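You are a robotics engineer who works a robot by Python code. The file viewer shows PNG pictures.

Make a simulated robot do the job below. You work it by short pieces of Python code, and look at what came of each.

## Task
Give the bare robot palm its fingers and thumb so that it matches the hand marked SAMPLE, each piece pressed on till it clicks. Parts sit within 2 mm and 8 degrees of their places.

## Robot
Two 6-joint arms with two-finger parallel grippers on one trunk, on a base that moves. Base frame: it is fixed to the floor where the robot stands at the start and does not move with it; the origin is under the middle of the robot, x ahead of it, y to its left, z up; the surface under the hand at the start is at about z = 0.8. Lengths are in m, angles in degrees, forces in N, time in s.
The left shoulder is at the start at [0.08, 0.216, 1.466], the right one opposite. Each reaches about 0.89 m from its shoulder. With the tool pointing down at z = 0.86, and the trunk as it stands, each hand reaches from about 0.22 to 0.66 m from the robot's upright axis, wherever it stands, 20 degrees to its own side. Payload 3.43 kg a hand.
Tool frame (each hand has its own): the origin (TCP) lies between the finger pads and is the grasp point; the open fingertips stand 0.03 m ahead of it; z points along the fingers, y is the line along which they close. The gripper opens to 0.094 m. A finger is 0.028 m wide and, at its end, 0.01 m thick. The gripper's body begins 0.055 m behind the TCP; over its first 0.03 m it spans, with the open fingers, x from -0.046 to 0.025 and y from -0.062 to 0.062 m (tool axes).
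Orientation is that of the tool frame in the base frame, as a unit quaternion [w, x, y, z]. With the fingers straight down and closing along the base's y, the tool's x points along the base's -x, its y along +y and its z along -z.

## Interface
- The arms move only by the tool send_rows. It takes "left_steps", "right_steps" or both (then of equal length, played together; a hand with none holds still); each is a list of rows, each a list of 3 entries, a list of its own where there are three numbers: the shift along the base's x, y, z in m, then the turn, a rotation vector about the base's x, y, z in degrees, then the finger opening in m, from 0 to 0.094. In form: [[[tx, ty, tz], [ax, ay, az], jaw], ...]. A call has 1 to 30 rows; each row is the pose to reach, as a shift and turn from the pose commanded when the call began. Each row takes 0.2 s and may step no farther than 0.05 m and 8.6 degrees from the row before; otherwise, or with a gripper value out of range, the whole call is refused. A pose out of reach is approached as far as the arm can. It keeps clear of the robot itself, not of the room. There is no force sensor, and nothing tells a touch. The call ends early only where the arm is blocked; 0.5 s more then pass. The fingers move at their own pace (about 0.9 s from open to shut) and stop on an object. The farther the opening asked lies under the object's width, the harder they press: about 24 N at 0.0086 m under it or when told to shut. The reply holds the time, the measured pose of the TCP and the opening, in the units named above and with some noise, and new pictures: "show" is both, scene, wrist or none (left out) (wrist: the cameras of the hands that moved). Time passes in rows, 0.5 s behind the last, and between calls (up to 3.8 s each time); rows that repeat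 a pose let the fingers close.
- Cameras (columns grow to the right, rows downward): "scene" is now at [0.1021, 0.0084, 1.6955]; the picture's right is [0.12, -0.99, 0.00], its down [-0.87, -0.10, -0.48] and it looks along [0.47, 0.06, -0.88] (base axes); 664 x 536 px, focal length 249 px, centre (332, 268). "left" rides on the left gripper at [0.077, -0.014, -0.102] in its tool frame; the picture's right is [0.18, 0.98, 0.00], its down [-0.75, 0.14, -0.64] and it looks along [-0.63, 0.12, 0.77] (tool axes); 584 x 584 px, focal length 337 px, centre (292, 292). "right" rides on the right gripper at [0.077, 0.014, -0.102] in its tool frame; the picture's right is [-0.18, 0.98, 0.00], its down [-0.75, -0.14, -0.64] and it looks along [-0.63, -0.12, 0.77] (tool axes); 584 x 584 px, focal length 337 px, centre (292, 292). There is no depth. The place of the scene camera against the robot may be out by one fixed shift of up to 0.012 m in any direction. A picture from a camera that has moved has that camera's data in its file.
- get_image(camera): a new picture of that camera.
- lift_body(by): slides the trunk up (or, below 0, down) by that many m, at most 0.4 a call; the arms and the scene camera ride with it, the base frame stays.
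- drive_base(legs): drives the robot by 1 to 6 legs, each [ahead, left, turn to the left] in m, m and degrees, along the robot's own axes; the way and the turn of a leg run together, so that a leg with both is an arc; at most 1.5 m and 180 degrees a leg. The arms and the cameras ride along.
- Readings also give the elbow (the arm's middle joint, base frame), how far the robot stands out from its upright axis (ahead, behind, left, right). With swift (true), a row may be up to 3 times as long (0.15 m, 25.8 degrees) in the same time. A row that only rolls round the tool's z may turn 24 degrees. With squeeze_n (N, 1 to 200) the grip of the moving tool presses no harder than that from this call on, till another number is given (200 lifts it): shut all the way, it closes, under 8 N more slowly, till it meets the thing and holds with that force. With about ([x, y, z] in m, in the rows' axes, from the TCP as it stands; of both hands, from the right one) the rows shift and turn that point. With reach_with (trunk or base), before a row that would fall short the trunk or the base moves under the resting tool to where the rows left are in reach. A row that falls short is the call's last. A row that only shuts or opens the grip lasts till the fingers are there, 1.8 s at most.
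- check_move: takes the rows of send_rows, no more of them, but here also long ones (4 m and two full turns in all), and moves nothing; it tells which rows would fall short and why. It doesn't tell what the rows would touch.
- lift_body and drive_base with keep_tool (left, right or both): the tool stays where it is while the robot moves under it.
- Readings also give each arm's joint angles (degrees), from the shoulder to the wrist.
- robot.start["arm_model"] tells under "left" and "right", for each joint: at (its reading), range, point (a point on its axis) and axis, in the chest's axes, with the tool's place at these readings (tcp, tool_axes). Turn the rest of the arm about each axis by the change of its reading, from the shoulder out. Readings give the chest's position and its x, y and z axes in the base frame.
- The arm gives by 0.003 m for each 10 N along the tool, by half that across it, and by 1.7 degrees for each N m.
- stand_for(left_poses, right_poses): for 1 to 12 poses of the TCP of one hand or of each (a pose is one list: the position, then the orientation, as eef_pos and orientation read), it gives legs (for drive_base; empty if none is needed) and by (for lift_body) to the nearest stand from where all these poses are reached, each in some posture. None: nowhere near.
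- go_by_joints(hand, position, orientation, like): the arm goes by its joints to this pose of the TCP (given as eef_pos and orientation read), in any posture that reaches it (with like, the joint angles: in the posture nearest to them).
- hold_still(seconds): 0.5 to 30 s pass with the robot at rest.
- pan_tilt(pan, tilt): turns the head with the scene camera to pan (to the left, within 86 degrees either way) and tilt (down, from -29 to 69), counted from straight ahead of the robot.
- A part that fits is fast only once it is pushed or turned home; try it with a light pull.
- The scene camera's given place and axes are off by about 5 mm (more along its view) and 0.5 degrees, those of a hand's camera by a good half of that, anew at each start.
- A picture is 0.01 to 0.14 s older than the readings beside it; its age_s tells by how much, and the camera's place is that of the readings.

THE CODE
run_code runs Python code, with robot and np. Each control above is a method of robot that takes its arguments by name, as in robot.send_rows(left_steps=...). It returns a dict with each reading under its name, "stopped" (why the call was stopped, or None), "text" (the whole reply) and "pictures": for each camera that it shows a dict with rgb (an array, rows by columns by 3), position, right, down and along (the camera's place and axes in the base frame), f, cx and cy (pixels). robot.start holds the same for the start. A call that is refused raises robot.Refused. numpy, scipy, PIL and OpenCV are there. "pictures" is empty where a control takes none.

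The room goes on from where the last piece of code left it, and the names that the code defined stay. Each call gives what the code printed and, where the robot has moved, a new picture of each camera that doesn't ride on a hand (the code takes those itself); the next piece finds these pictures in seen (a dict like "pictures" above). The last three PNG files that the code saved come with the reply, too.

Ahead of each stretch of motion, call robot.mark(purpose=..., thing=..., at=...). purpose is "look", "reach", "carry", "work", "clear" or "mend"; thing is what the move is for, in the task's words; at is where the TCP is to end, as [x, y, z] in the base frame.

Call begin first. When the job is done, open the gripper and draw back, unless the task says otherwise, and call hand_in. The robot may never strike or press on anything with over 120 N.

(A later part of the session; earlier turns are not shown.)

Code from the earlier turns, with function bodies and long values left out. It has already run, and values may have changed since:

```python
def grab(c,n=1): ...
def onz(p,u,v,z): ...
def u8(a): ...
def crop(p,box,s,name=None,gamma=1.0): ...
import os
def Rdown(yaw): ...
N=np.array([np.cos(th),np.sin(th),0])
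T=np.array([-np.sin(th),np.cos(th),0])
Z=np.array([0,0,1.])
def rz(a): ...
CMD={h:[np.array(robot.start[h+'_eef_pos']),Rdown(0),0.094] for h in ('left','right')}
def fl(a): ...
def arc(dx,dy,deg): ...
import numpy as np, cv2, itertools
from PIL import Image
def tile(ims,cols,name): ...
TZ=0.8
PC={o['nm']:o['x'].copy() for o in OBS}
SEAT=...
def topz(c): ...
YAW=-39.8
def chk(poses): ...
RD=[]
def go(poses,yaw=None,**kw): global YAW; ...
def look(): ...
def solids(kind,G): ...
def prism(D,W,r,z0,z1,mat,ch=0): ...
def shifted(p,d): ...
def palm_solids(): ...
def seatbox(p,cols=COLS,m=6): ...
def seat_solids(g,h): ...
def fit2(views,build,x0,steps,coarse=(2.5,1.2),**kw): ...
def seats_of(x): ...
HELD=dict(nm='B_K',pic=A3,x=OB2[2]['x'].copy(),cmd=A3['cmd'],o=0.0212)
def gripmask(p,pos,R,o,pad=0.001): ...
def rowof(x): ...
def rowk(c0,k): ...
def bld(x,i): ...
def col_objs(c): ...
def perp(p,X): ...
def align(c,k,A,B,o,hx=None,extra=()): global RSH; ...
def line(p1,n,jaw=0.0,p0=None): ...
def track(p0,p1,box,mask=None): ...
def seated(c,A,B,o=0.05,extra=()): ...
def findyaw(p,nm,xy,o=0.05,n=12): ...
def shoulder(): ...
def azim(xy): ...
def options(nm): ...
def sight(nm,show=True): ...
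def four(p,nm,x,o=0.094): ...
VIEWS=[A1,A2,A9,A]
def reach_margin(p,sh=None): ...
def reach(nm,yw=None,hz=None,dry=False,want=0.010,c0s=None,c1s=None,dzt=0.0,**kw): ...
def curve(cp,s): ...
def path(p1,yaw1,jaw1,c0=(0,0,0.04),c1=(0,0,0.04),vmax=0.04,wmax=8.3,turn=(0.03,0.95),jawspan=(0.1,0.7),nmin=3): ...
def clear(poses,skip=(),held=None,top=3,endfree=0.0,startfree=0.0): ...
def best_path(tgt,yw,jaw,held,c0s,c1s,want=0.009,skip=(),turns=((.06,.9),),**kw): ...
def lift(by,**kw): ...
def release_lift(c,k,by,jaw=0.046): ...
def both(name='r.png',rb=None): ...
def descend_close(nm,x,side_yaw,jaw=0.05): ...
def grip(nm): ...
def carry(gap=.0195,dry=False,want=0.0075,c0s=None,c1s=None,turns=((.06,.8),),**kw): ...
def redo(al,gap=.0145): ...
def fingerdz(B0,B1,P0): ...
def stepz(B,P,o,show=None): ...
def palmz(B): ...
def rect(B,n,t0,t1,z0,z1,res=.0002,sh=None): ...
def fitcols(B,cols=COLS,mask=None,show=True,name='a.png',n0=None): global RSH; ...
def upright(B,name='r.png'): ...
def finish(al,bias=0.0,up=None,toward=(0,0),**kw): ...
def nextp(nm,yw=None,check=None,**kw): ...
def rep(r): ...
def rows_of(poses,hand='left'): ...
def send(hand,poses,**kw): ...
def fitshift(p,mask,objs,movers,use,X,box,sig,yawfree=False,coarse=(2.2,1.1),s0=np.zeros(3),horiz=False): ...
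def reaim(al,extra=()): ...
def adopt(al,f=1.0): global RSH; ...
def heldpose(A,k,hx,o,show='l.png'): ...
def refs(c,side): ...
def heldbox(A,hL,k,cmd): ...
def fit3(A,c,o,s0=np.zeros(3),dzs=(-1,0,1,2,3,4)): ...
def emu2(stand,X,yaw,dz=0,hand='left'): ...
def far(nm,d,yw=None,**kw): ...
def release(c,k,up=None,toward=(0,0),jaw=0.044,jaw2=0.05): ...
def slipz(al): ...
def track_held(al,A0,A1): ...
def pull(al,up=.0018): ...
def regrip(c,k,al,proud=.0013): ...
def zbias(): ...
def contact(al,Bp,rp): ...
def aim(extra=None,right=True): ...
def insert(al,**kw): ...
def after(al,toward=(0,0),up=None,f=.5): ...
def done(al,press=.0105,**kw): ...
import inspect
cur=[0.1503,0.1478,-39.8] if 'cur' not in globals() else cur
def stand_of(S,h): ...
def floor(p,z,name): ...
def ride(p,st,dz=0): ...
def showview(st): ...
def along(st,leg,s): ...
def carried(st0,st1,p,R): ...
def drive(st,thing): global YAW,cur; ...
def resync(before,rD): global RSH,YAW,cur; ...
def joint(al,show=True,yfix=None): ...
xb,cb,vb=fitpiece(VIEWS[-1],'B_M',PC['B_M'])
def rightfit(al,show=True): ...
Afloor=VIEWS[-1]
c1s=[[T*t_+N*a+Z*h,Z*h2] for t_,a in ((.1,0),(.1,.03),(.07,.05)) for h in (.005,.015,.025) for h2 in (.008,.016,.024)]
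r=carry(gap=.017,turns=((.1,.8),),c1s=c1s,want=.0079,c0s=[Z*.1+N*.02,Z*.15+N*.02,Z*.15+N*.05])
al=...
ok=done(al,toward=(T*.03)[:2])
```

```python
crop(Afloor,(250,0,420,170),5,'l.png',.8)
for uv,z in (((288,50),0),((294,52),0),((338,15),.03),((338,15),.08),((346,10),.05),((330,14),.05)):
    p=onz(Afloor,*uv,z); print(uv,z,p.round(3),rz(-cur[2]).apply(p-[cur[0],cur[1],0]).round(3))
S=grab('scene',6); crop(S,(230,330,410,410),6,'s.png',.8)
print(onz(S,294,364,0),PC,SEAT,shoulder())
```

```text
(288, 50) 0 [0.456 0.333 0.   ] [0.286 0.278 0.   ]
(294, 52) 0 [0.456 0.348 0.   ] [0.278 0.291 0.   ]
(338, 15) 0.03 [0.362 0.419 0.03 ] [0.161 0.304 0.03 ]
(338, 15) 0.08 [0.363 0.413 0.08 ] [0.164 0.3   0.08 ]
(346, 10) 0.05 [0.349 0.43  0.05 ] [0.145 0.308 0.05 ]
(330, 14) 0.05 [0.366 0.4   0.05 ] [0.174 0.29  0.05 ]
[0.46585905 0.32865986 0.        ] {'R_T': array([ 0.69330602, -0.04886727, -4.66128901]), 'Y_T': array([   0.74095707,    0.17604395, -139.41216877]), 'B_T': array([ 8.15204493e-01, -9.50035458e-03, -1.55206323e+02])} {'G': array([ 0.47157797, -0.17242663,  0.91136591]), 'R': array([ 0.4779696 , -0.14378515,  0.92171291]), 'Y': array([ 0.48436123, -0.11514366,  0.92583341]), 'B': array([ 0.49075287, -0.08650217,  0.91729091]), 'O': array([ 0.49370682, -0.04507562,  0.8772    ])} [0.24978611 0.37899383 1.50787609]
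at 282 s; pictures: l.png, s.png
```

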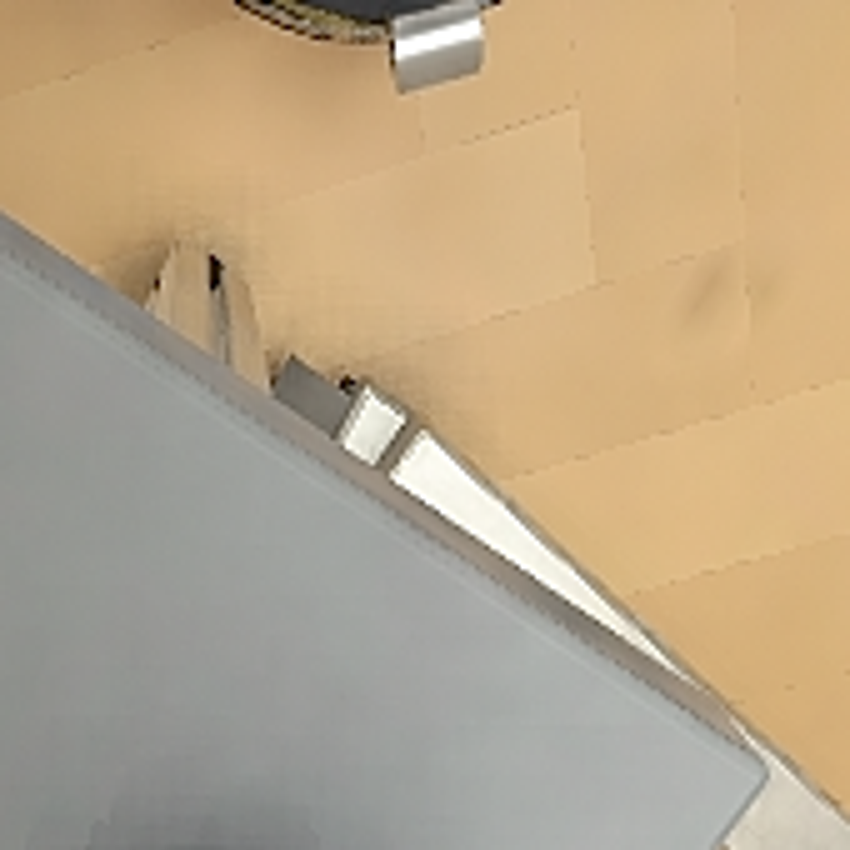

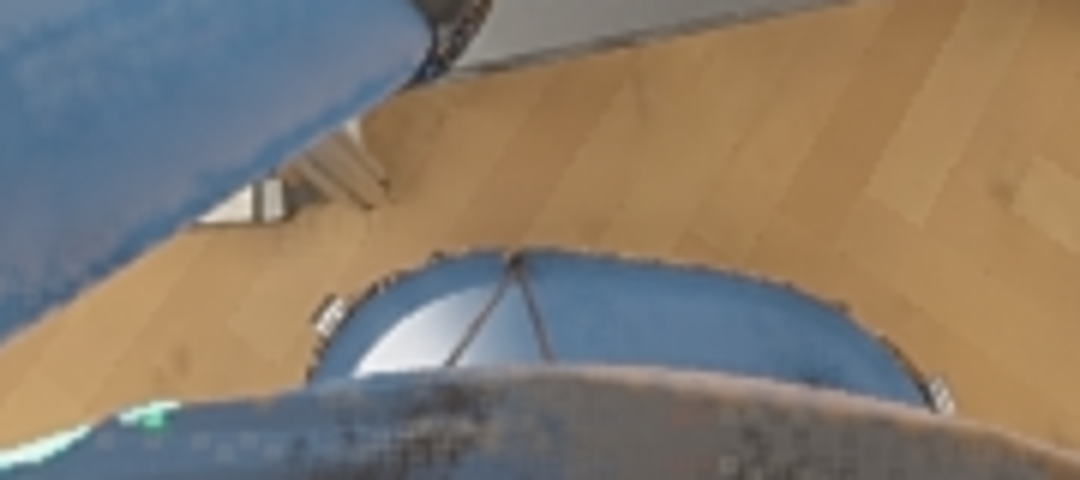

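```python
GZ=0.839
C1=np.array(stand_of((.298,.323),-36)); print(C1,np.hypot(C1[0]-.456,C1[1]-.333))
sh1=np.array([.298,.323,1.507])
for c in 'RYB': print(c,'hover margin %.4f'%reach_margin(np.r_[SEAT[c][:2],topz(c)+.056],sh1),'release margin %.4f'%reach_margin(np.r_[SEAT[c][:2],topz(c)+.066],sh1))
for nm in PC: print(nm,[(d,round(reach_margin(np.r_[PC[nm][:2],GZ+d],sh1),3)) for d in (0,.04,.06,.08,.17,.19,.21)])
x=PC['Y_T']; tgt1=np.r_[x[:2],.878]; p,R=carried(C1,cur,tgt1,Rdown(x[2]+90)); yw=x[2]+90+cur[2]-C1[2]; print(p,yw,reach_margin(p))
b=best_path(p,yw,.05,None,[T*.08+N*.03,T*.1+N*.05-Z*.01],[Z*.06-T*.03-N*.02,Z*.1-T*.03-N*.02],want=.012); ps=b[1]; print(len(ps),b[2],chk(ps))
d=rz(-cur[2]).apply([C1[0]-cur[0],C1[1]-cur[1],0]); leg=arc(d[0],d[1],C1[2]-cur[2]); print(leg)
for s in (.25,.5,.75,1):
    st=along(cur,leg,s); w=rz(st[2]).apply([.161,.302,0])[:2]+st[:2]; print(st.round(3),'hub-leg %.3f'%np.linalg.norm(w-[.456,.335]),carried(cur,st,p,R)[0].round(3),carried(cur,st,np.array(RD[-1][4]['right_eef_pos']),R)[0].round(3))
```

```text
[  0.10679485   0.19542242 -36.        ] 0.37532896306960883
R hover margin 0.0211 release margin 0.0125
Y hover margin 0.0057 release margin -0.0031
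B hover margin 0.0031 release margin -0.0060
R_T [(0, np.float64(-0.035)), (0.04, np.float64(-0.01)), (0.06, np.float64(0.003)), (0.08, np.float64(0.014)), (0.17, np.float64(0.062)), (0.19, np.float64(0.071)), (0.21, np.float64(0.062))]
Y_T [(0, np.float64(0.021)), (0.04, np.float64(0.049)), (0.06, np.float64(0.062)), (0.08, np.float64(0.075)), (0.17, np.float64(0.062)), (0.19, np.float64(0.043)), (0.21, np.float64(0.025))]
B_T [(0, np.float64(-0.091)), (0.04, np.float64(-0.068)), (0.06, np.float64(-0.056)), (0.08, np.float64(-0.046)), (0.17, np.float64(-0.002)), (0.19, np.float64(0.006)), (0.21, np.float64(0.014))]
[0.70222863 0.28100594 0.878     ] -43.656537180778784 0.05036820826922317
14 [('colO', (0.0232, 'tip-1', 1)), ('colB', (0.0246, 'tip-1', 0)), ('colY', (0.0437, 'tip-1', 0)), ('colR', (0.0726, 'tip-1', 0))] every row is in reach
[0.05395736289840909, -0.01408994721909129, -5.755631587540634]
[  0.079   0.227 -31.683] hub-leg 0.104 [0.713 0.255 0.878] [ 0.289 -0.186  1.113]
[  0.089   0.217 -33.122] hub-leg 0.082 [0.723 0.229 0.878] [ 0.288 -0.201  1.113]
[  0.098   0.206 -34.561] hub-leg 0.061 [0.732 0.203 0.878] [ 0.287 -0.217  1.113]
[  0.107   0.195 -36.   ] hub-leg 0.043 [0.741 0.176 0.878] [ 0.285 -0.232  1.113]
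at 282 s; pictures: scene
```

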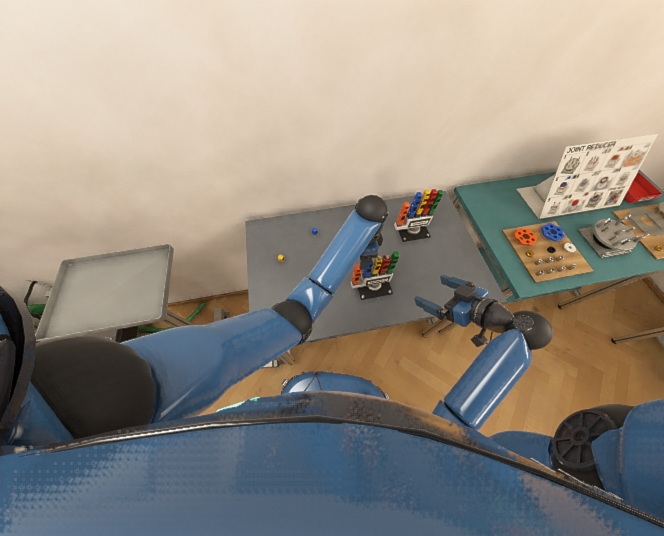

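```python
C1=np.array([0.105,0.200,-36.]); p,R=carried(C1,cur,tgt1,Rdown(x[2]+90))
b=best_path(p,yw,.05,None,[T*.08+N*.03,T*.1+N*.05-Z*.01],[Z*.06-T*.03-N*.02,Z*.1-T*.03-N*.02],want=.012); ps=b[1]; assert chk(ps)=='every row is in reach' and b[0]>.012
robot.mark(purpose='reach',thing='yellow fingertip',at=[float(x[0]),float(x[1]),GZ]); go(ps,yw)
before=dict(cur=np.array(cur),cmd=(CMD['left'][0].copy(),YAW),L=grab('left',8),R=grab('right',8),S=grab('scene',8)); VIEWS.append(look())
rD=drive(C1,'yellow fingertip')
now=resync(before,rD); print(fitcols(now['R']))
A,x,c=sight('Y_T')
```

```text
t286 [0.7045 0.2766 0.878 ] err [ 6.7 -2.6  0.6] 0.3deg o 0.0497 trunk 0.001  
time: 287.2
left_eef_pos: [0.7466, 0.175, 0.8785]
left_orientation: [-0.001, 0.416, 0.909, 0.0]
left_opening: 0.0497
left_joint angles: [17.6, 21.8, 0.0, 56.5, 0.0, -78.3, -30.8]
left_elbow: [0.4559, 0.2693, 1.1836]
right_eef_pos: [0.2858, -0.2273, 1.1137]
right_orientation: [0.442, -0.059, 0.894, 0.045]
right_opening: 0.094
right_joint angles: [34.7, -16.0, 0.0, 129.0, 52.1, -96.5, -64.0]
right_elbow: [0.0228, 0.0376, 1.1499]
trunk travel left (down, up): [-0.839, 0.001]
robot x, y, heading: [0.1034, 0.1955, -36.1]
stands out: [0.581, 0.389, 0.41, 0.42]
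chest position: [0.1075, 0.1957, 1.5068]
chest axes: [[0.8093, -0.5875, -0.0024], [0.5875, 0.8093, 0.0009], [0.0014, -0.0021, 1.0]]
head pan, tilt: [6.7, 61.6]
L [-0.02  0.03 -5.6 ]
R [ 0.12  0.05 -5.6 ]
S [ 0.11  0.09 -5.6 ]
[[ 14.4 -27.8  -0.3]
 [ 14.3 -30.6   0.9]
 [ 14.3 -30.9  -0.2]]
cur [  0.1064   0.199  -35.8473] YAW -49.25944144699173
t287 [0.7425 0.1768 0.878 ] err [ 4.1 -1.8  0.5] 0.1deg o 0.0497 trunk 0.001  
G dz mm [ 0.12 -0.93 -0.21 -0.64] dt 0.53 cost 0.24
R dz mm [-0.44 -0.59 -0.7 ] dt 0.06 cost 0.31
Y dz mm [ 0.08 -0.19 -0.64] dt -0.27 cost 0.37
B dz mm [ 0.54 -0.08 -0.16] dt -0.40 cost 0.29
O dz mm [-0.21 -0.36 -0.26 -0.46] dt -0.46 cost 0.36
{'G': array([ 0.00012387, -0.00092956, -0.00021445, -0.00063797,  0.00052872]), 'R': array([-4.39072262e-04, -5.93357489e-04, -7.04151402e-04,  6.32706265e-05]), 'Y': array([ 7.63010734e-05, -1.93587034e-04, -6.41398007e-04, -2.68978545e-04]), 'B': array([ 5.37586508e-04, -8.24218447e-05, -1.59329256e-04, -4.02600986e-04]), 'O': array([-0.00020668, -0.0003635 , -0.00026453, -0.00046123, -0.00046007])}
Y_T [   0.7418    0.1749 -141.7911] moved [ 0.9 -1.1 -2.4] cost 0.53
at 287 s; pictures: scene, a.png, l.png
```

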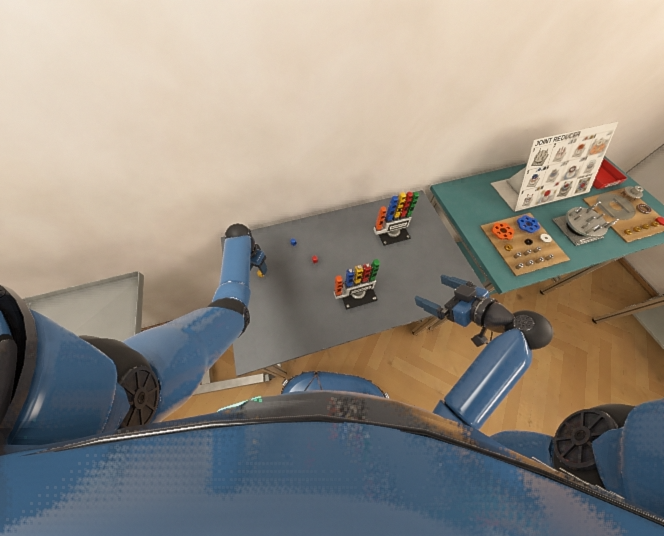

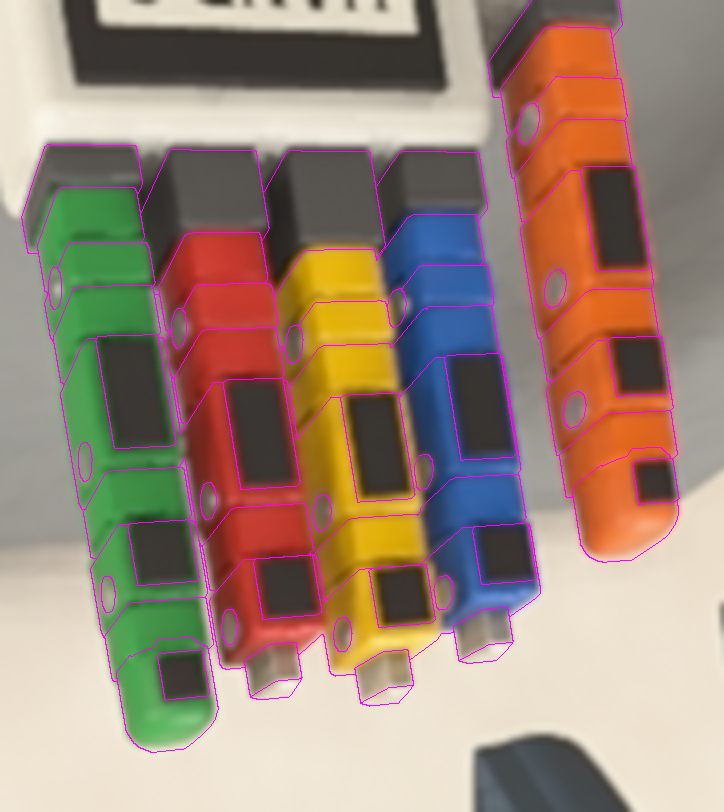

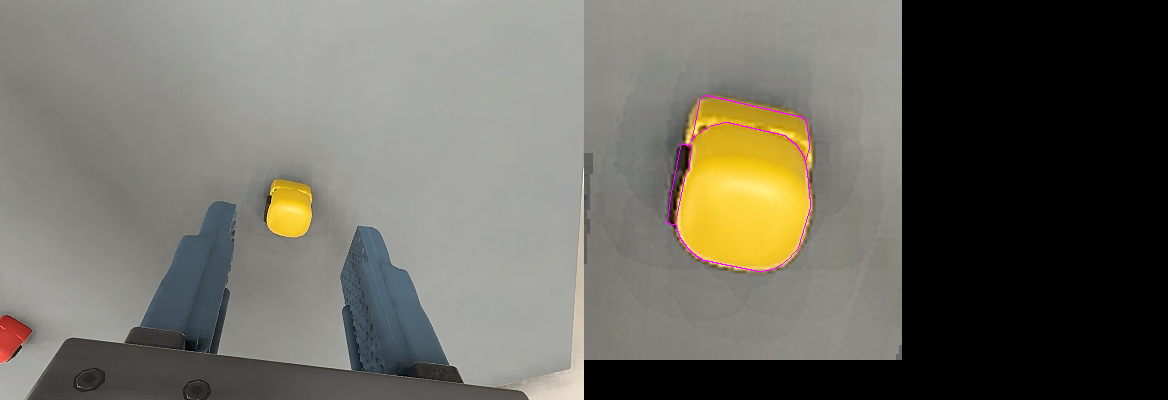

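```python
x[2]=-140.3; PC['Y_T']=x; VIEWS.append(A)
grip('Y_T'); tile([HELD['v']],1,'l.png')
c1s=[[T*t_+N*a+Z*h,Z*h2+N*a2] for t_,a in ((.05,.08),(.03,.09),(.08,.08)) for h in (0,.008) for h2,a2 in ((.0,.02),(.003,.015),(.005,.01))]+[T*.02+N*.09+Z*.005,T*.04+N*.09+Z*.005]
r=carry(gap=.017,turns=((.1,.8),),c1s=c1s,want=.0074,c0s=[Z*.12,Z*.18,Z*.22],dry=True)
```

```text
t290 [0.7418 0.1749 0.839 ] err [ 3.6 -0.5  0.6] 0.2deg o 0.0224 trunk 0.001  
in tool [-1.69 -0.05 39.  ] yaw -9.0 cost 0.69
16 [('colY', (0.0081, 'held', 14)), ('colB', (0.0172, 'held', 13)), ('colR', (0.0201, 'held', 14))] top z 1.077 every row is in reach
NOT MOVED
at 290 s; pictures: scene, l.png
```

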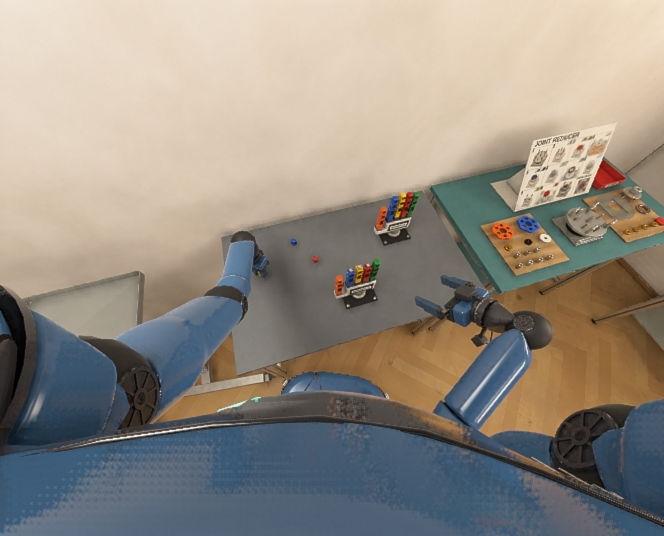

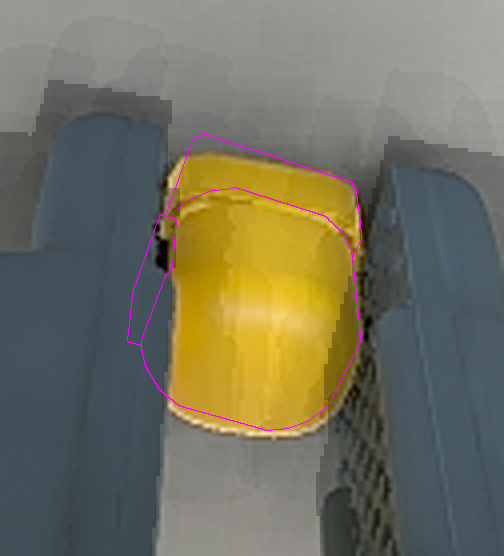

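```python
A=look(); A['rgb']=grab('left',8)['rgb']; HELD['pic']=A
ims=[]
for x0 in (-.0025,-.0017,-.0008):
    hx=np.array([x0,.0007,.039]); xx=heldpose(A,'T',hx,HELD['o'],show='l.png'); print(xx); ims.append(np.array(Image.open('l.png')))
ims.append(np.array(crop(A,(225,150,355,290),4,None,.7)))
tile(ims,4,'l.png')
```

```text
held: roll(about front) -1.4 pitch -2.1 yaw -2.3 bottom shift [-0.28 -0.62  0.02] cost 0.59
[-2.10322357e-04  7.55727402e-04 -1.40179916e+00 -2.14512976e+00
 -2.29887121e+00]
held: roll(about front) -0.9 pitch -1.0 yaw -1.8 bottom shift [ 0.79 -0.74  0.01] cost 0.59
[-2.80531924e-04  1.45822230e-03 -9.06971807e-01 -9.53063066e-01
 -1.80786982e+00]
held: roll(about front) -0.8 pitch -1.1 yaw -1.7 bottom shift [ 1.5  -1.25  0.01] cost 0.59
[-3.69619503e-04  2.30311726e-03 -8.30117698e-01 -1.08844082e+00
 -1.65222774e+00]
at 290 s; pictures: none, as the robot has not moved
```

```python
tile(ims,4,'l2.png'); print(os.listdir('.') if 'os' in globals() else '')
```

```text
['now.json', '.link', 'r.png', 'l2.png', '.new', 'a.png', '.mark', 's.png', '.shown', 's2.png', 'l.png', 'printed.txt', 'pics', 'fitlib.py']
at 290 s; pictures: none, as the robot has not moved
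```

```python
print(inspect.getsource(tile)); print(os.getcwd(),[i.shape for i in ims], Image.open('l2.png').size)
tile(ims,2,'l.png')
```

```text
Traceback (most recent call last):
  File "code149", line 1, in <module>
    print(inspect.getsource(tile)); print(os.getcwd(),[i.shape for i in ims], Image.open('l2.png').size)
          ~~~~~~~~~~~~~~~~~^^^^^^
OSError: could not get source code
at 290 s; pictures: none, as the robot has not moved
```

```python
print([i.shape for i in ims], Image.open('l2.png').size)
tile(ims,2,'l.png')
```

```text
[(516, 468, 3), (520, 464, 3), (520, 468, 3), (560, 520, 3)] (2080, 560)
at 290 s; pictures: l.png
```

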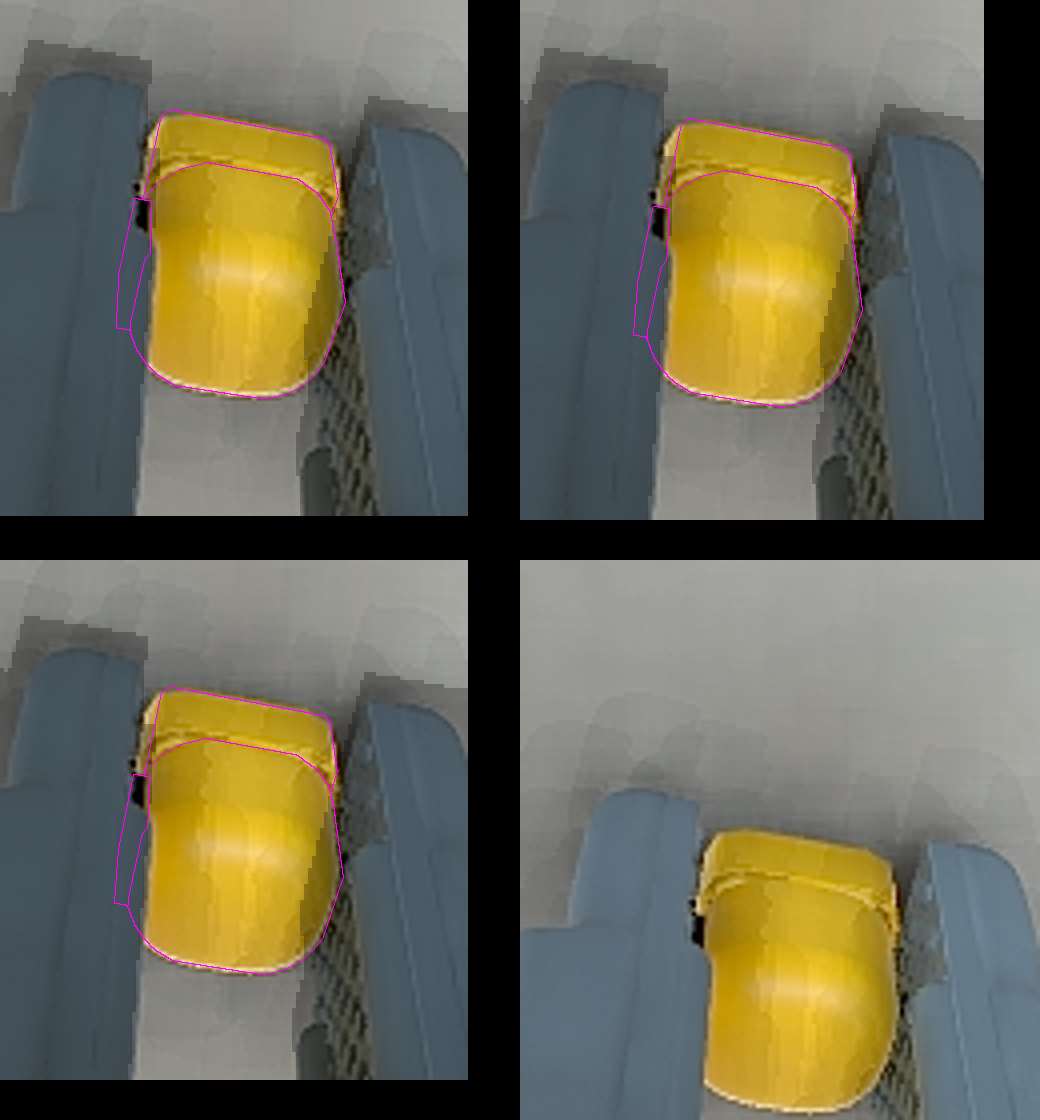

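```python
HELD['hx']=np.array([-.003,.0006,.039])
r=carry(gap=.017,turns=((.1,.8),),c1s=c1s,want=.0074,c0s=[Z*.12,Z*.18,Z*.22])
if r: al=aim(); Image.open('a.png').save('r.png'); print(rightfit(al))
```

```text
16 [('colY', (0.0081, 'held', 14)), ('colB', (0.017, 'held', 13)), ('colR', (0.0212, 'held', 14))] top z 1.077 every row is in reach
t293 [ 0.4844 -0.1121  1.0752] err [ 3.7 -1.7 -0.6] 0.4deg o 0.0225 trunk 0.001  
held in tool [-3.05  0.47 39.  ] yaw -3.5 target shift [0.88 0.22 0.  ] relL [  1.     0.27 -17.  ] rel [  1.15  -0.44 -18.37] lam 1.37 res 0.26 cost [0.58 0.77 0.45 0.58]
right camera: lam 1.13, rel T -1.31 (left camera with this lam: -0.32) cost 0.75
(np.float64(0.0011292716903240074), np.float64(-0.0013103002458957585), np.float64(-0.0003206557916631829))
at 293 s; pictures: scene, r.png, a.png
```

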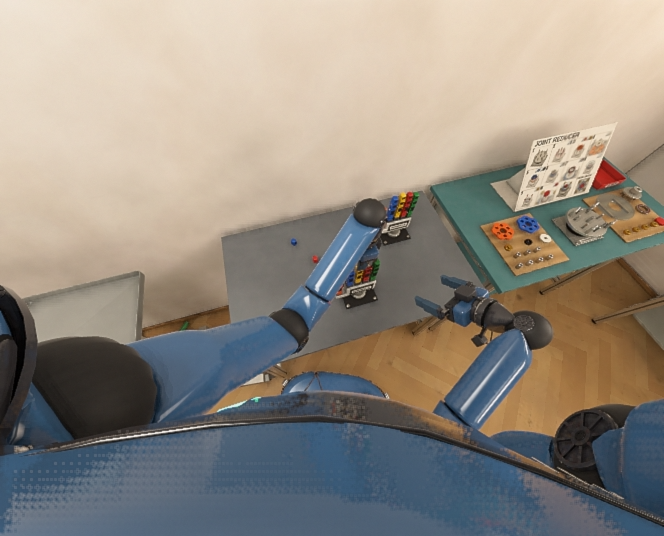

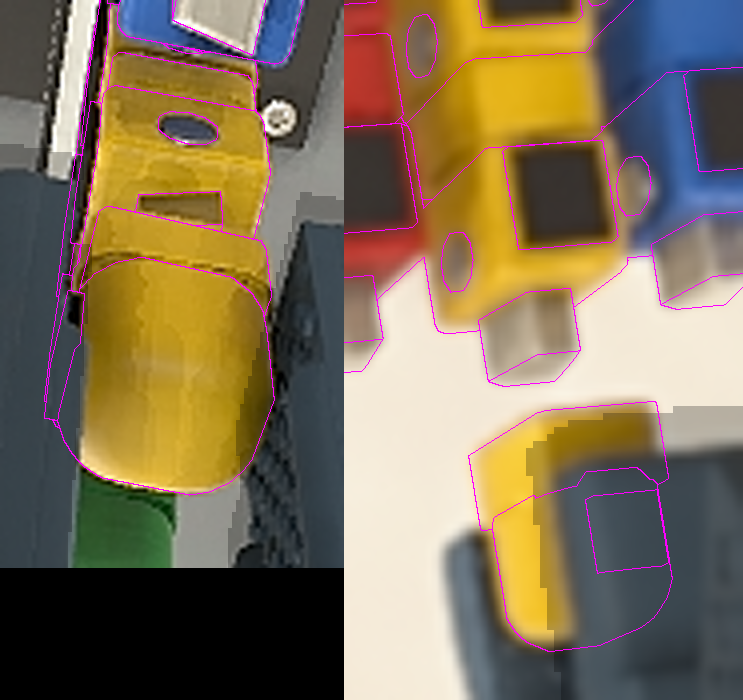

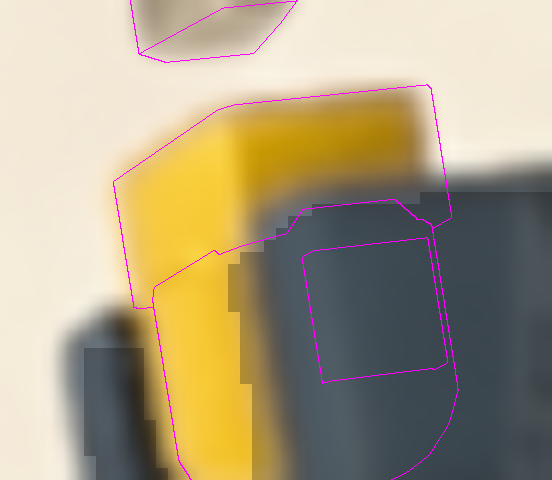

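```python
al['relL']=al['relL']-T*.0002
ok=insert(al,press=.0105,dyaw=1.2); print(ok)
if ok:
    ok=after(al,toward=(T*.012+N*.0)[:2],up=.02); print(ok)
else: both()
```

```text
using rel [  1.15  -0.64 -18.37] turn 1.2
t295 [ 0.4854 -0.113   1.0464] err [ 3.1 -2.2 11.1] 0.2deg o 0.0225 trunk 0.001  
pressed: reading - seat 0.8 mm, slid 0.2 mm, sideways 0.3 px, q 0.85
True
contact vs aim (mm): camera -0.4 (q 0.99) reading 0.3 -> -0.2
t296 [ 0.4854 -0.113   1.0589] err [ 3.2 -2.1 -1.4] 0.1deg o 0.0225 trunk 0.001  
pressed by 10.1 mm; pulled: rose 0.0 mm, slid 0.1 mm q 1.00
HOLDS
map shift [ 0.5 -0.2  0. ]
clear [('colY', (0.0093, 'tip-1', 0)), ('colR', (0.0196, 'tip-1', 0))] tips over top -0.003 every row is in reach
t298 [ 0.488  -0.1013  1.0759] err [ 4.  -1.7  0.9] 0.1deg o 0.0506 trunk 0.001  
Y dz mm [ 0.04 -0.01 -0.14 -0.29] dt -0.29 cost 0.39
top joint: -0.15 mm over the one below
True
at 298 s; pictures: scene, r.png
```

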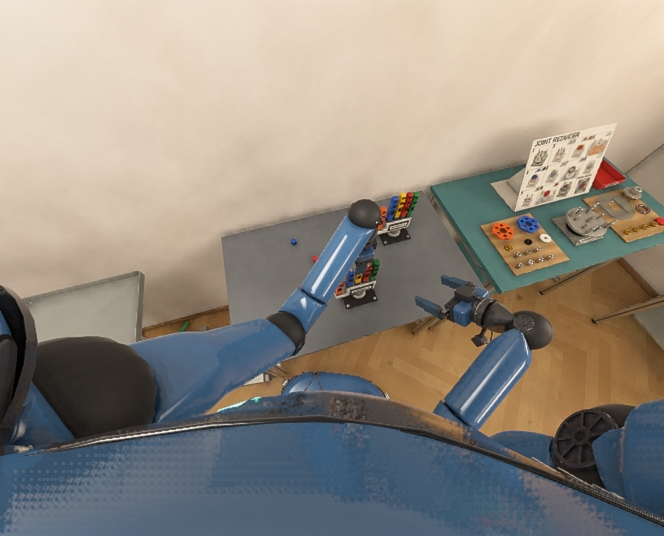

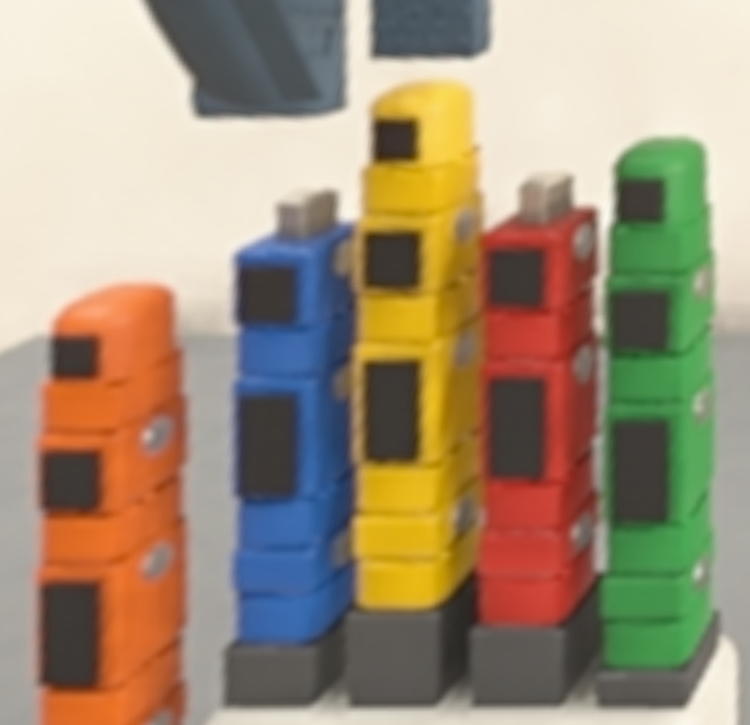

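```python
print(shoulder(),[(d,round(reach_margin(np.r_[PC['B_T'][:2]+[.004,-.002],GZ+d]),4)) for d in (.18,.19,.2,.21)])
kw=dict(c0s=[T*.05-Z*.01,T*.07-Z*.012,T*.06+N*.01-Z*.012],c1s=[-N*.08,-N*.08+Z*.01])
reach('B_T',dzt=.2,dry=True,**kw)
```

```text
[0.29663106 0.32449883 1.50659765] [(0.18, np.float64(-0.0041)), (0.19, np.float64(-0.0)), (0.2, np.float64(0.0039)), (0.21, np.float64(0.0078))]
[(74, 1, -65.2, -32, 36, -37), (254, -1, 114.8, 148, 216, -37)]
no path; margin 0.01940073854362867
at 298 s; pictures: none, as the robot has not moved
```

```python
kw=dict(c0s=[[T*a-Z*h,T*(a+.005)+N*.03-Z*h2] for a in (.03,.04,.05) for h,h2 in ((.012,.012),(.016,.016),(.02,.018))],c1s=[-N*.15-T*.03])
reach('B_T',dzt=.205,dry=True,**kw)
```

```text
[(74, 1, -65.2, -32, 36, -37), (254, -1, 114.8, 148, 216, -37)]
12 [('colY', (0.0109, 'tip-1', 0)), ('colB', (0.0148, 'tip-1', 2)), ('colO', (0.0351, 'tip-1', 2)), ('colR', (0.0387, 'tip-1', 0))] every row is in reach | grasp: every row is in reach margin 0.010
NOT MOVED
at 298 s; pictures: scene
```

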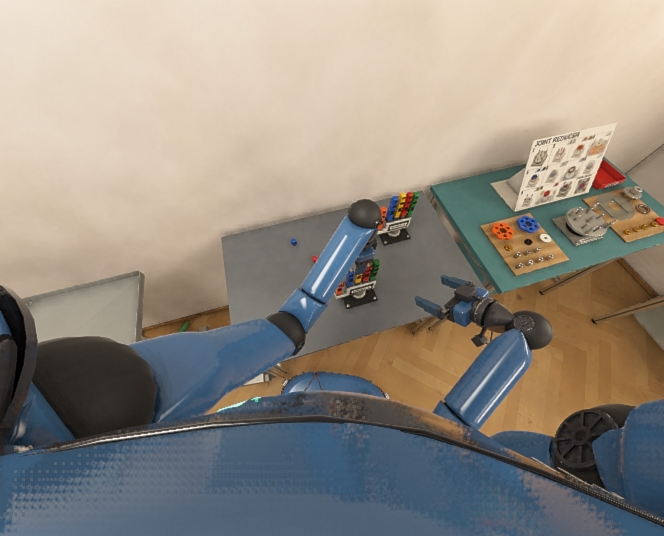

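```python
ok=far('B_T',.205,**kw); print(ok)
```

```text
[(74, 1, -65.2, -32, 36, -37), (254, -1, 114.8, 148, 216, -37)]
12 [('colY', (0.0109, 'tip-1', 0)), ('colB', (0.0148, 'tip-1', 2)), ('colO', (0.0351, 'tip-1', 2)), ('colR', (0.0387, 'tip-1', 0))] every row is in reach | grasp: every row is in reach margin 0.010
t301 [ 0.8155 -0.0097  1.0746] err [ 3.1 -1.3  0.6] 0.2deg o 0.0506 trunk 0.001  
B_T [ 8.176000e-01 -8.500000e-03 -1.546534e+02] moved [2.  1.3 0.6] cost 0.32
t304 [ 0.8155 -0.0097  0.8696] err [ 4.1 -1.7  0.7] 0.1deg o 0.0506 trunk 0.206  
B_T [ 8.171000e-01 -8.100000e-03 -1.556857e+02] moved [-0.5  0.4 -1. ] cost 0.31
True
at 304 s; pictures: scene, l.png
```

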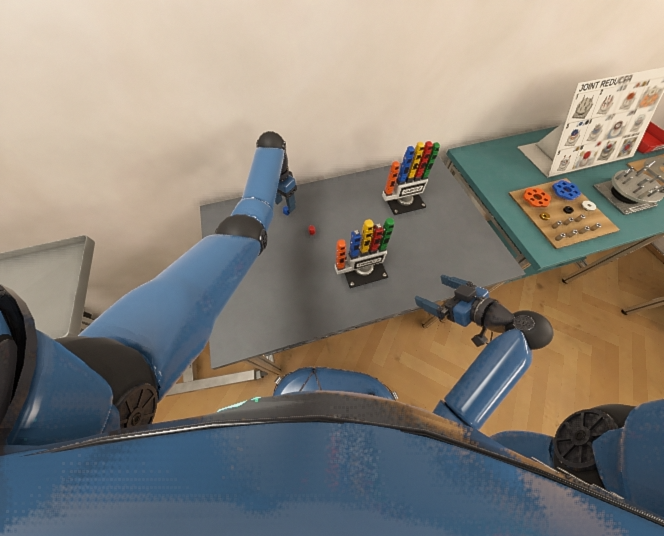

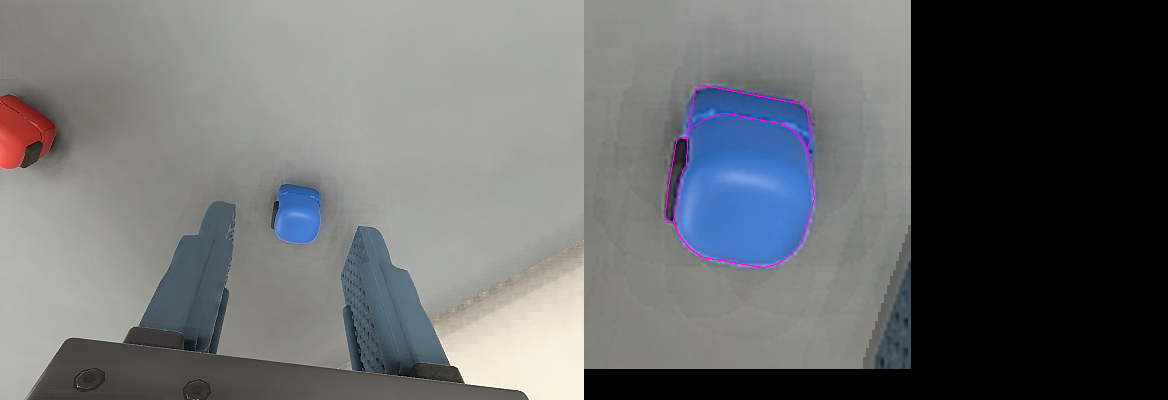

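```python
Blow=grab('right',10); Image.fromarray(u8(Blow['rgb'])).rotate(180).resize((1168,1168),Image.BICUBIC).save('r.png')
x=PC['B_T']; print(chk([(np.r_[x[:2],GZ],Rdown(x[2]+90),.05)]))
grip('B_T'); tile([HELD['v']],1,'l.png')
robot.mark(purpose='carry',thing='blue fingertip',at=fl(np.r_[SEAT['B'][:2],topz('B')+GZ-TZ])); r=lift(.205)
```

```text
every row is in reach
t306 [ 0.8171 -0.0081  0.839 ] err [ 3.3 -0.7  0.1] 0.1deg o 0.0226 trunk 0.206  
in tool [-2.52  1.02 39.  ] yaw -2.0 cost 0.32
t309 [ 0.8171 -0.0081  1.044 ] err [ 4.4 -0.9 -0.9] 0.1deg o 0.0226 trunk 0.001
at 309 s; pictures: scene, r.png, l.png
```

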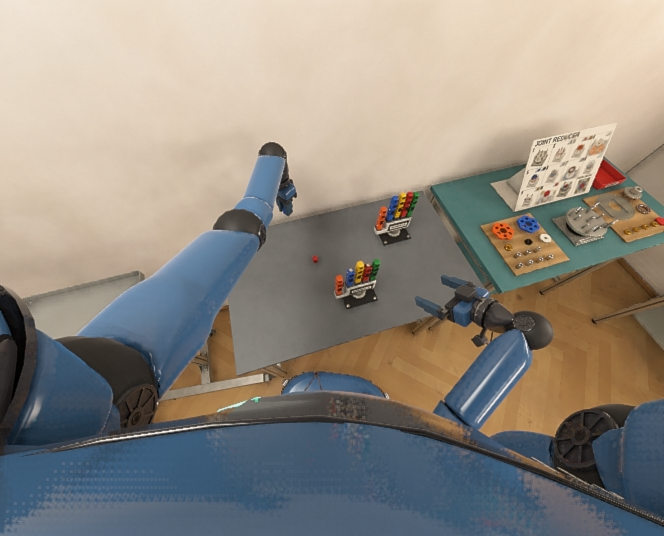

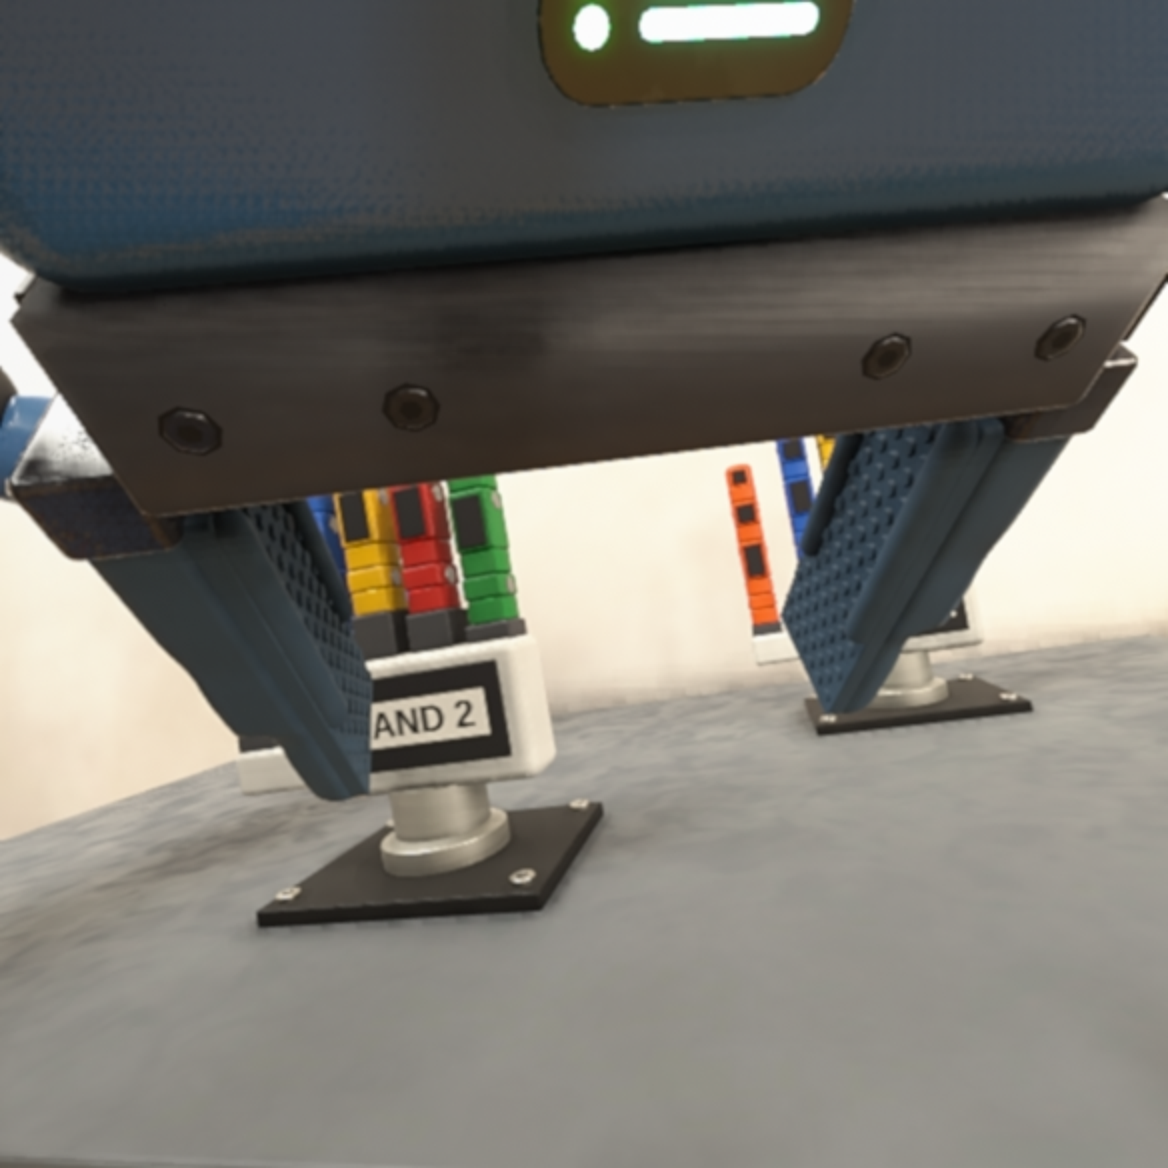

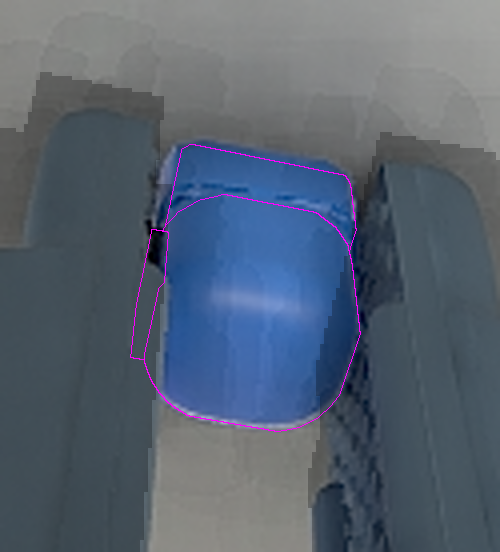

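```python
c1s=[N*.1+T*t_+Z*h for t_ in (.02,.035,.05) for h in (.003,.008)]
r=carry(gap=.017,turns=((.05,.75),),c1s=c1s,want=.0075,c0s=[-N*.08+Z*.015,-N*.08+Z*.025])
if r: al=aim(); Image.open('a.png').save('r.png'); print(rightfit(al))
```

```text
11 [('colB', (0.0071, 'held', 10)), ('colY', (0.0072, 'fin-1', 10)), ('colO', (0.0287, 'held', 9))] top z 1.067 every row is in reach
t312 [ 0.4908 -0.0842  1.0667] err [ 2.1 -1.5  0.1] 0.3deg o 0.0226 trunk 0.001  
held in tool [-2.28  0.78 39.  ] yaw -2.3 target shift [ 1.67 -0.28  0.  ] relL [  1.91  -0.53 -17.  ] rel [  2.17  -1.72 -19.29] lam 2.29 res 0.72 cost [0.48 0.61 0.32 0.55]
right camera: lam 1.86, rel T -2.09 (left camera with this lam: -1.50) cost 0.65
(np.float64(0.0018580538785499775), np.float64(-0.002086118640968111), np.float64(-0.001495836063421832))
at 312 s; pictures: scene, r.png, a.png
```

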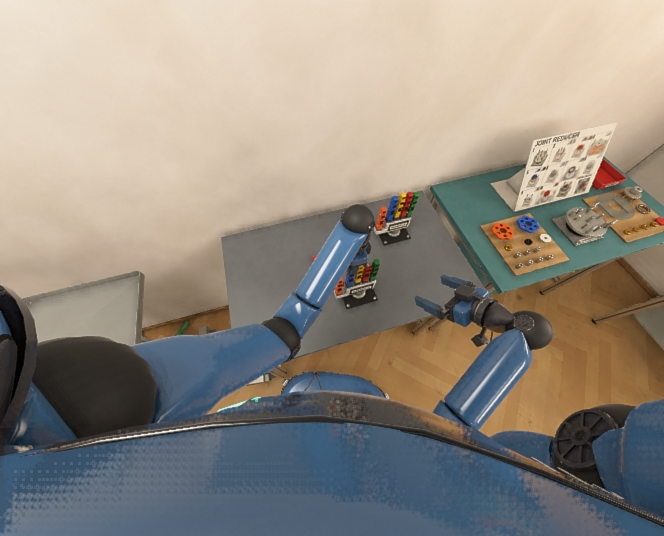

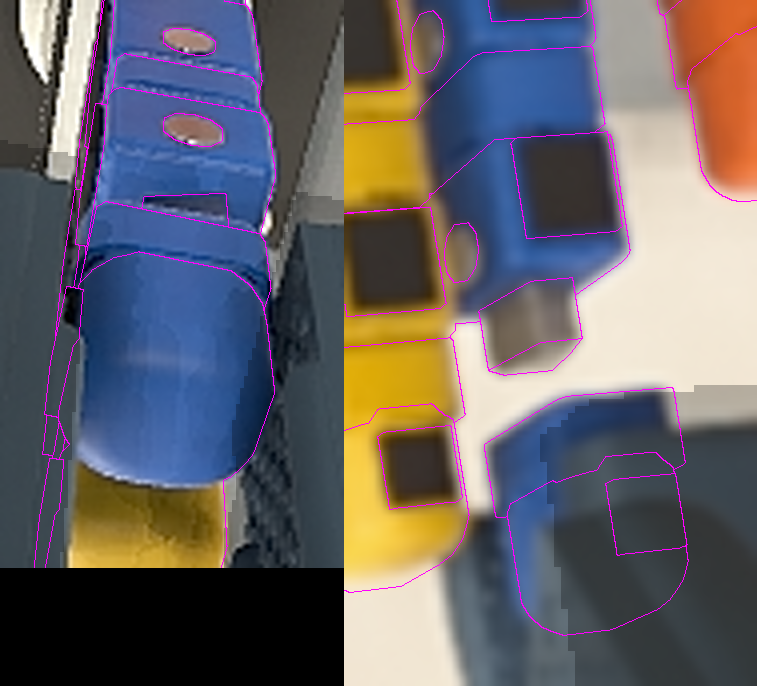

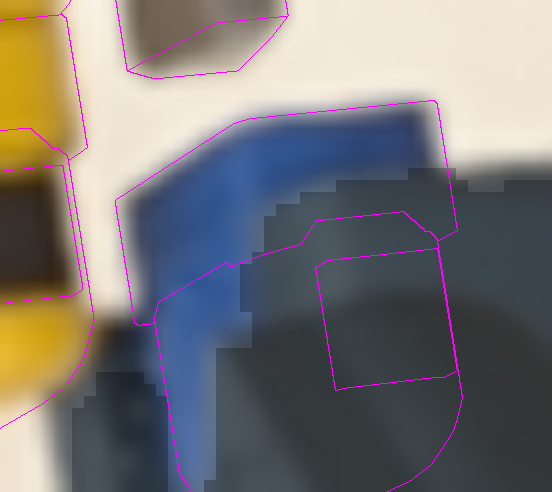

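```python
al['lam']=.002; al['relL']=al['relL']-T*.0002
ok=insert(al,press=.0105,dyaw=1.0); print(ok)
if ok:
    ok=after(al,toward=(T*.03)[:2],up=.012); print(ok)
else: both()
```

```text
using rel [  2.13  -1.77 -19.  ] turn 1.0
t313 [ 0.4925 -0.0864  1.0372] err [ 1.5 -0.9 11.4] 0.8deg o 0.0226 trunk 0.001  
pressed: reading - seat 0.8 mm, slid -0.1 mm, sideways 1.3 px, q 0.96
True
contact vs aim (mm): camera 0.2 (q 0.99) reading 0.7 -> 0.4
t314 [ 0.4925 -0.0864  1.0505] err [ 1.8 -0.9 -1.9] 0.4deg o 0.0226 trunk 0.001  
pressed by 10.9 mm; pulled: rose 0.0 mm, slid 0.1 mm q 1.00
HOLDS
map shift [ 1.  -0.7  0. ]
clear [('colB', (0.0097, 'fin-1', 0)), ('colY', (0.0113, 'fin-1', 0))] tips over top -0.012 every row is in reach
t316 [ 0.499  -0.0571  1.0585] err [ 2.7  0.6 -0.6] 0.3deg o 0.0534 trunk 0.001  
B dz mm [0.47 0.1  0.47 1.39] dt -0.39 cost 0.31
top joint: 0.91 mm over the one below
False
at 316 s; pictures: scene, r.png
```

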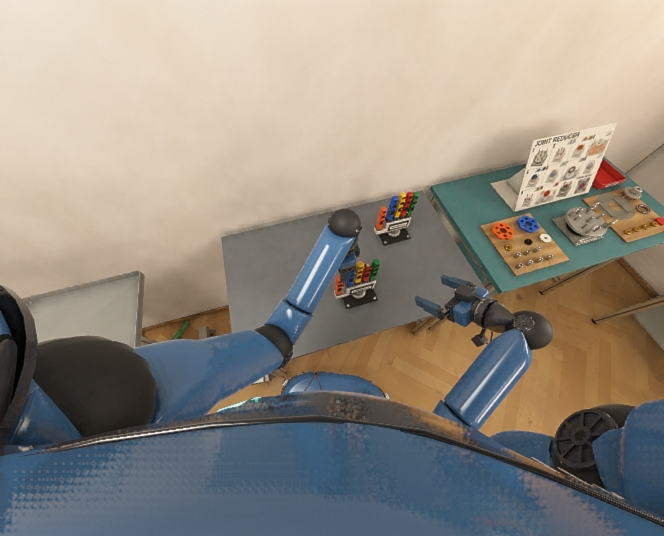

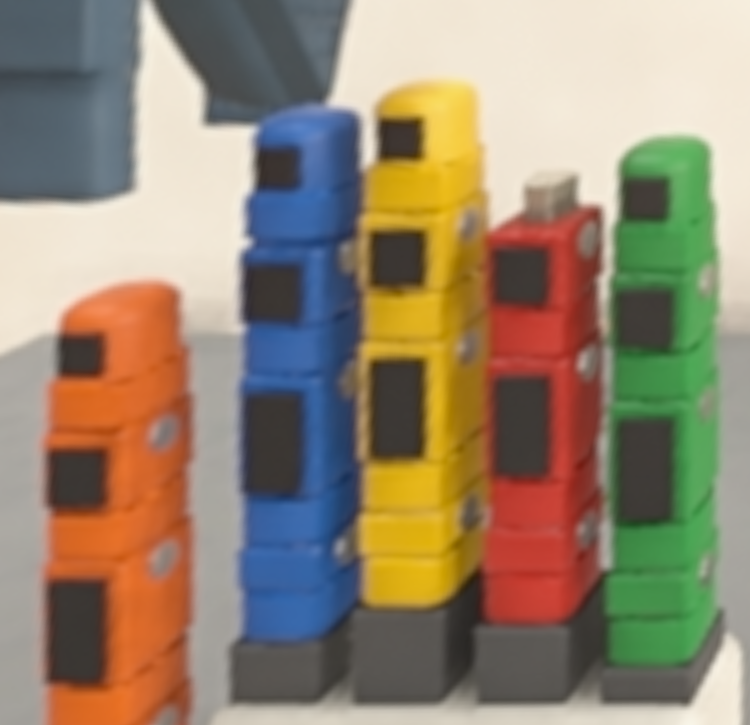

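```python
B=grab('right',12); o=fitcols(B,'GYBO',show=False)
Image.fromarray(rect(B,.4917,-.075,.075,.955,1.055,res=.00012)).save('r.png')
```

```text
G dz mm [ 0.13 -0.65 -0.39 -0.42] dt 0.54 cost 0.24
Y dz mm [ 0.27  0.15  0.12 -0.18] dt -0.21 cost 0.37
B dz mm [0.52 0.23 0.6  1.52] dt -0.39 cost 0.32
O dz mm [0.23 0.05 0.14 0.04] dt -0.36 cost 0.37
at 316 s; pictures: r.png
```

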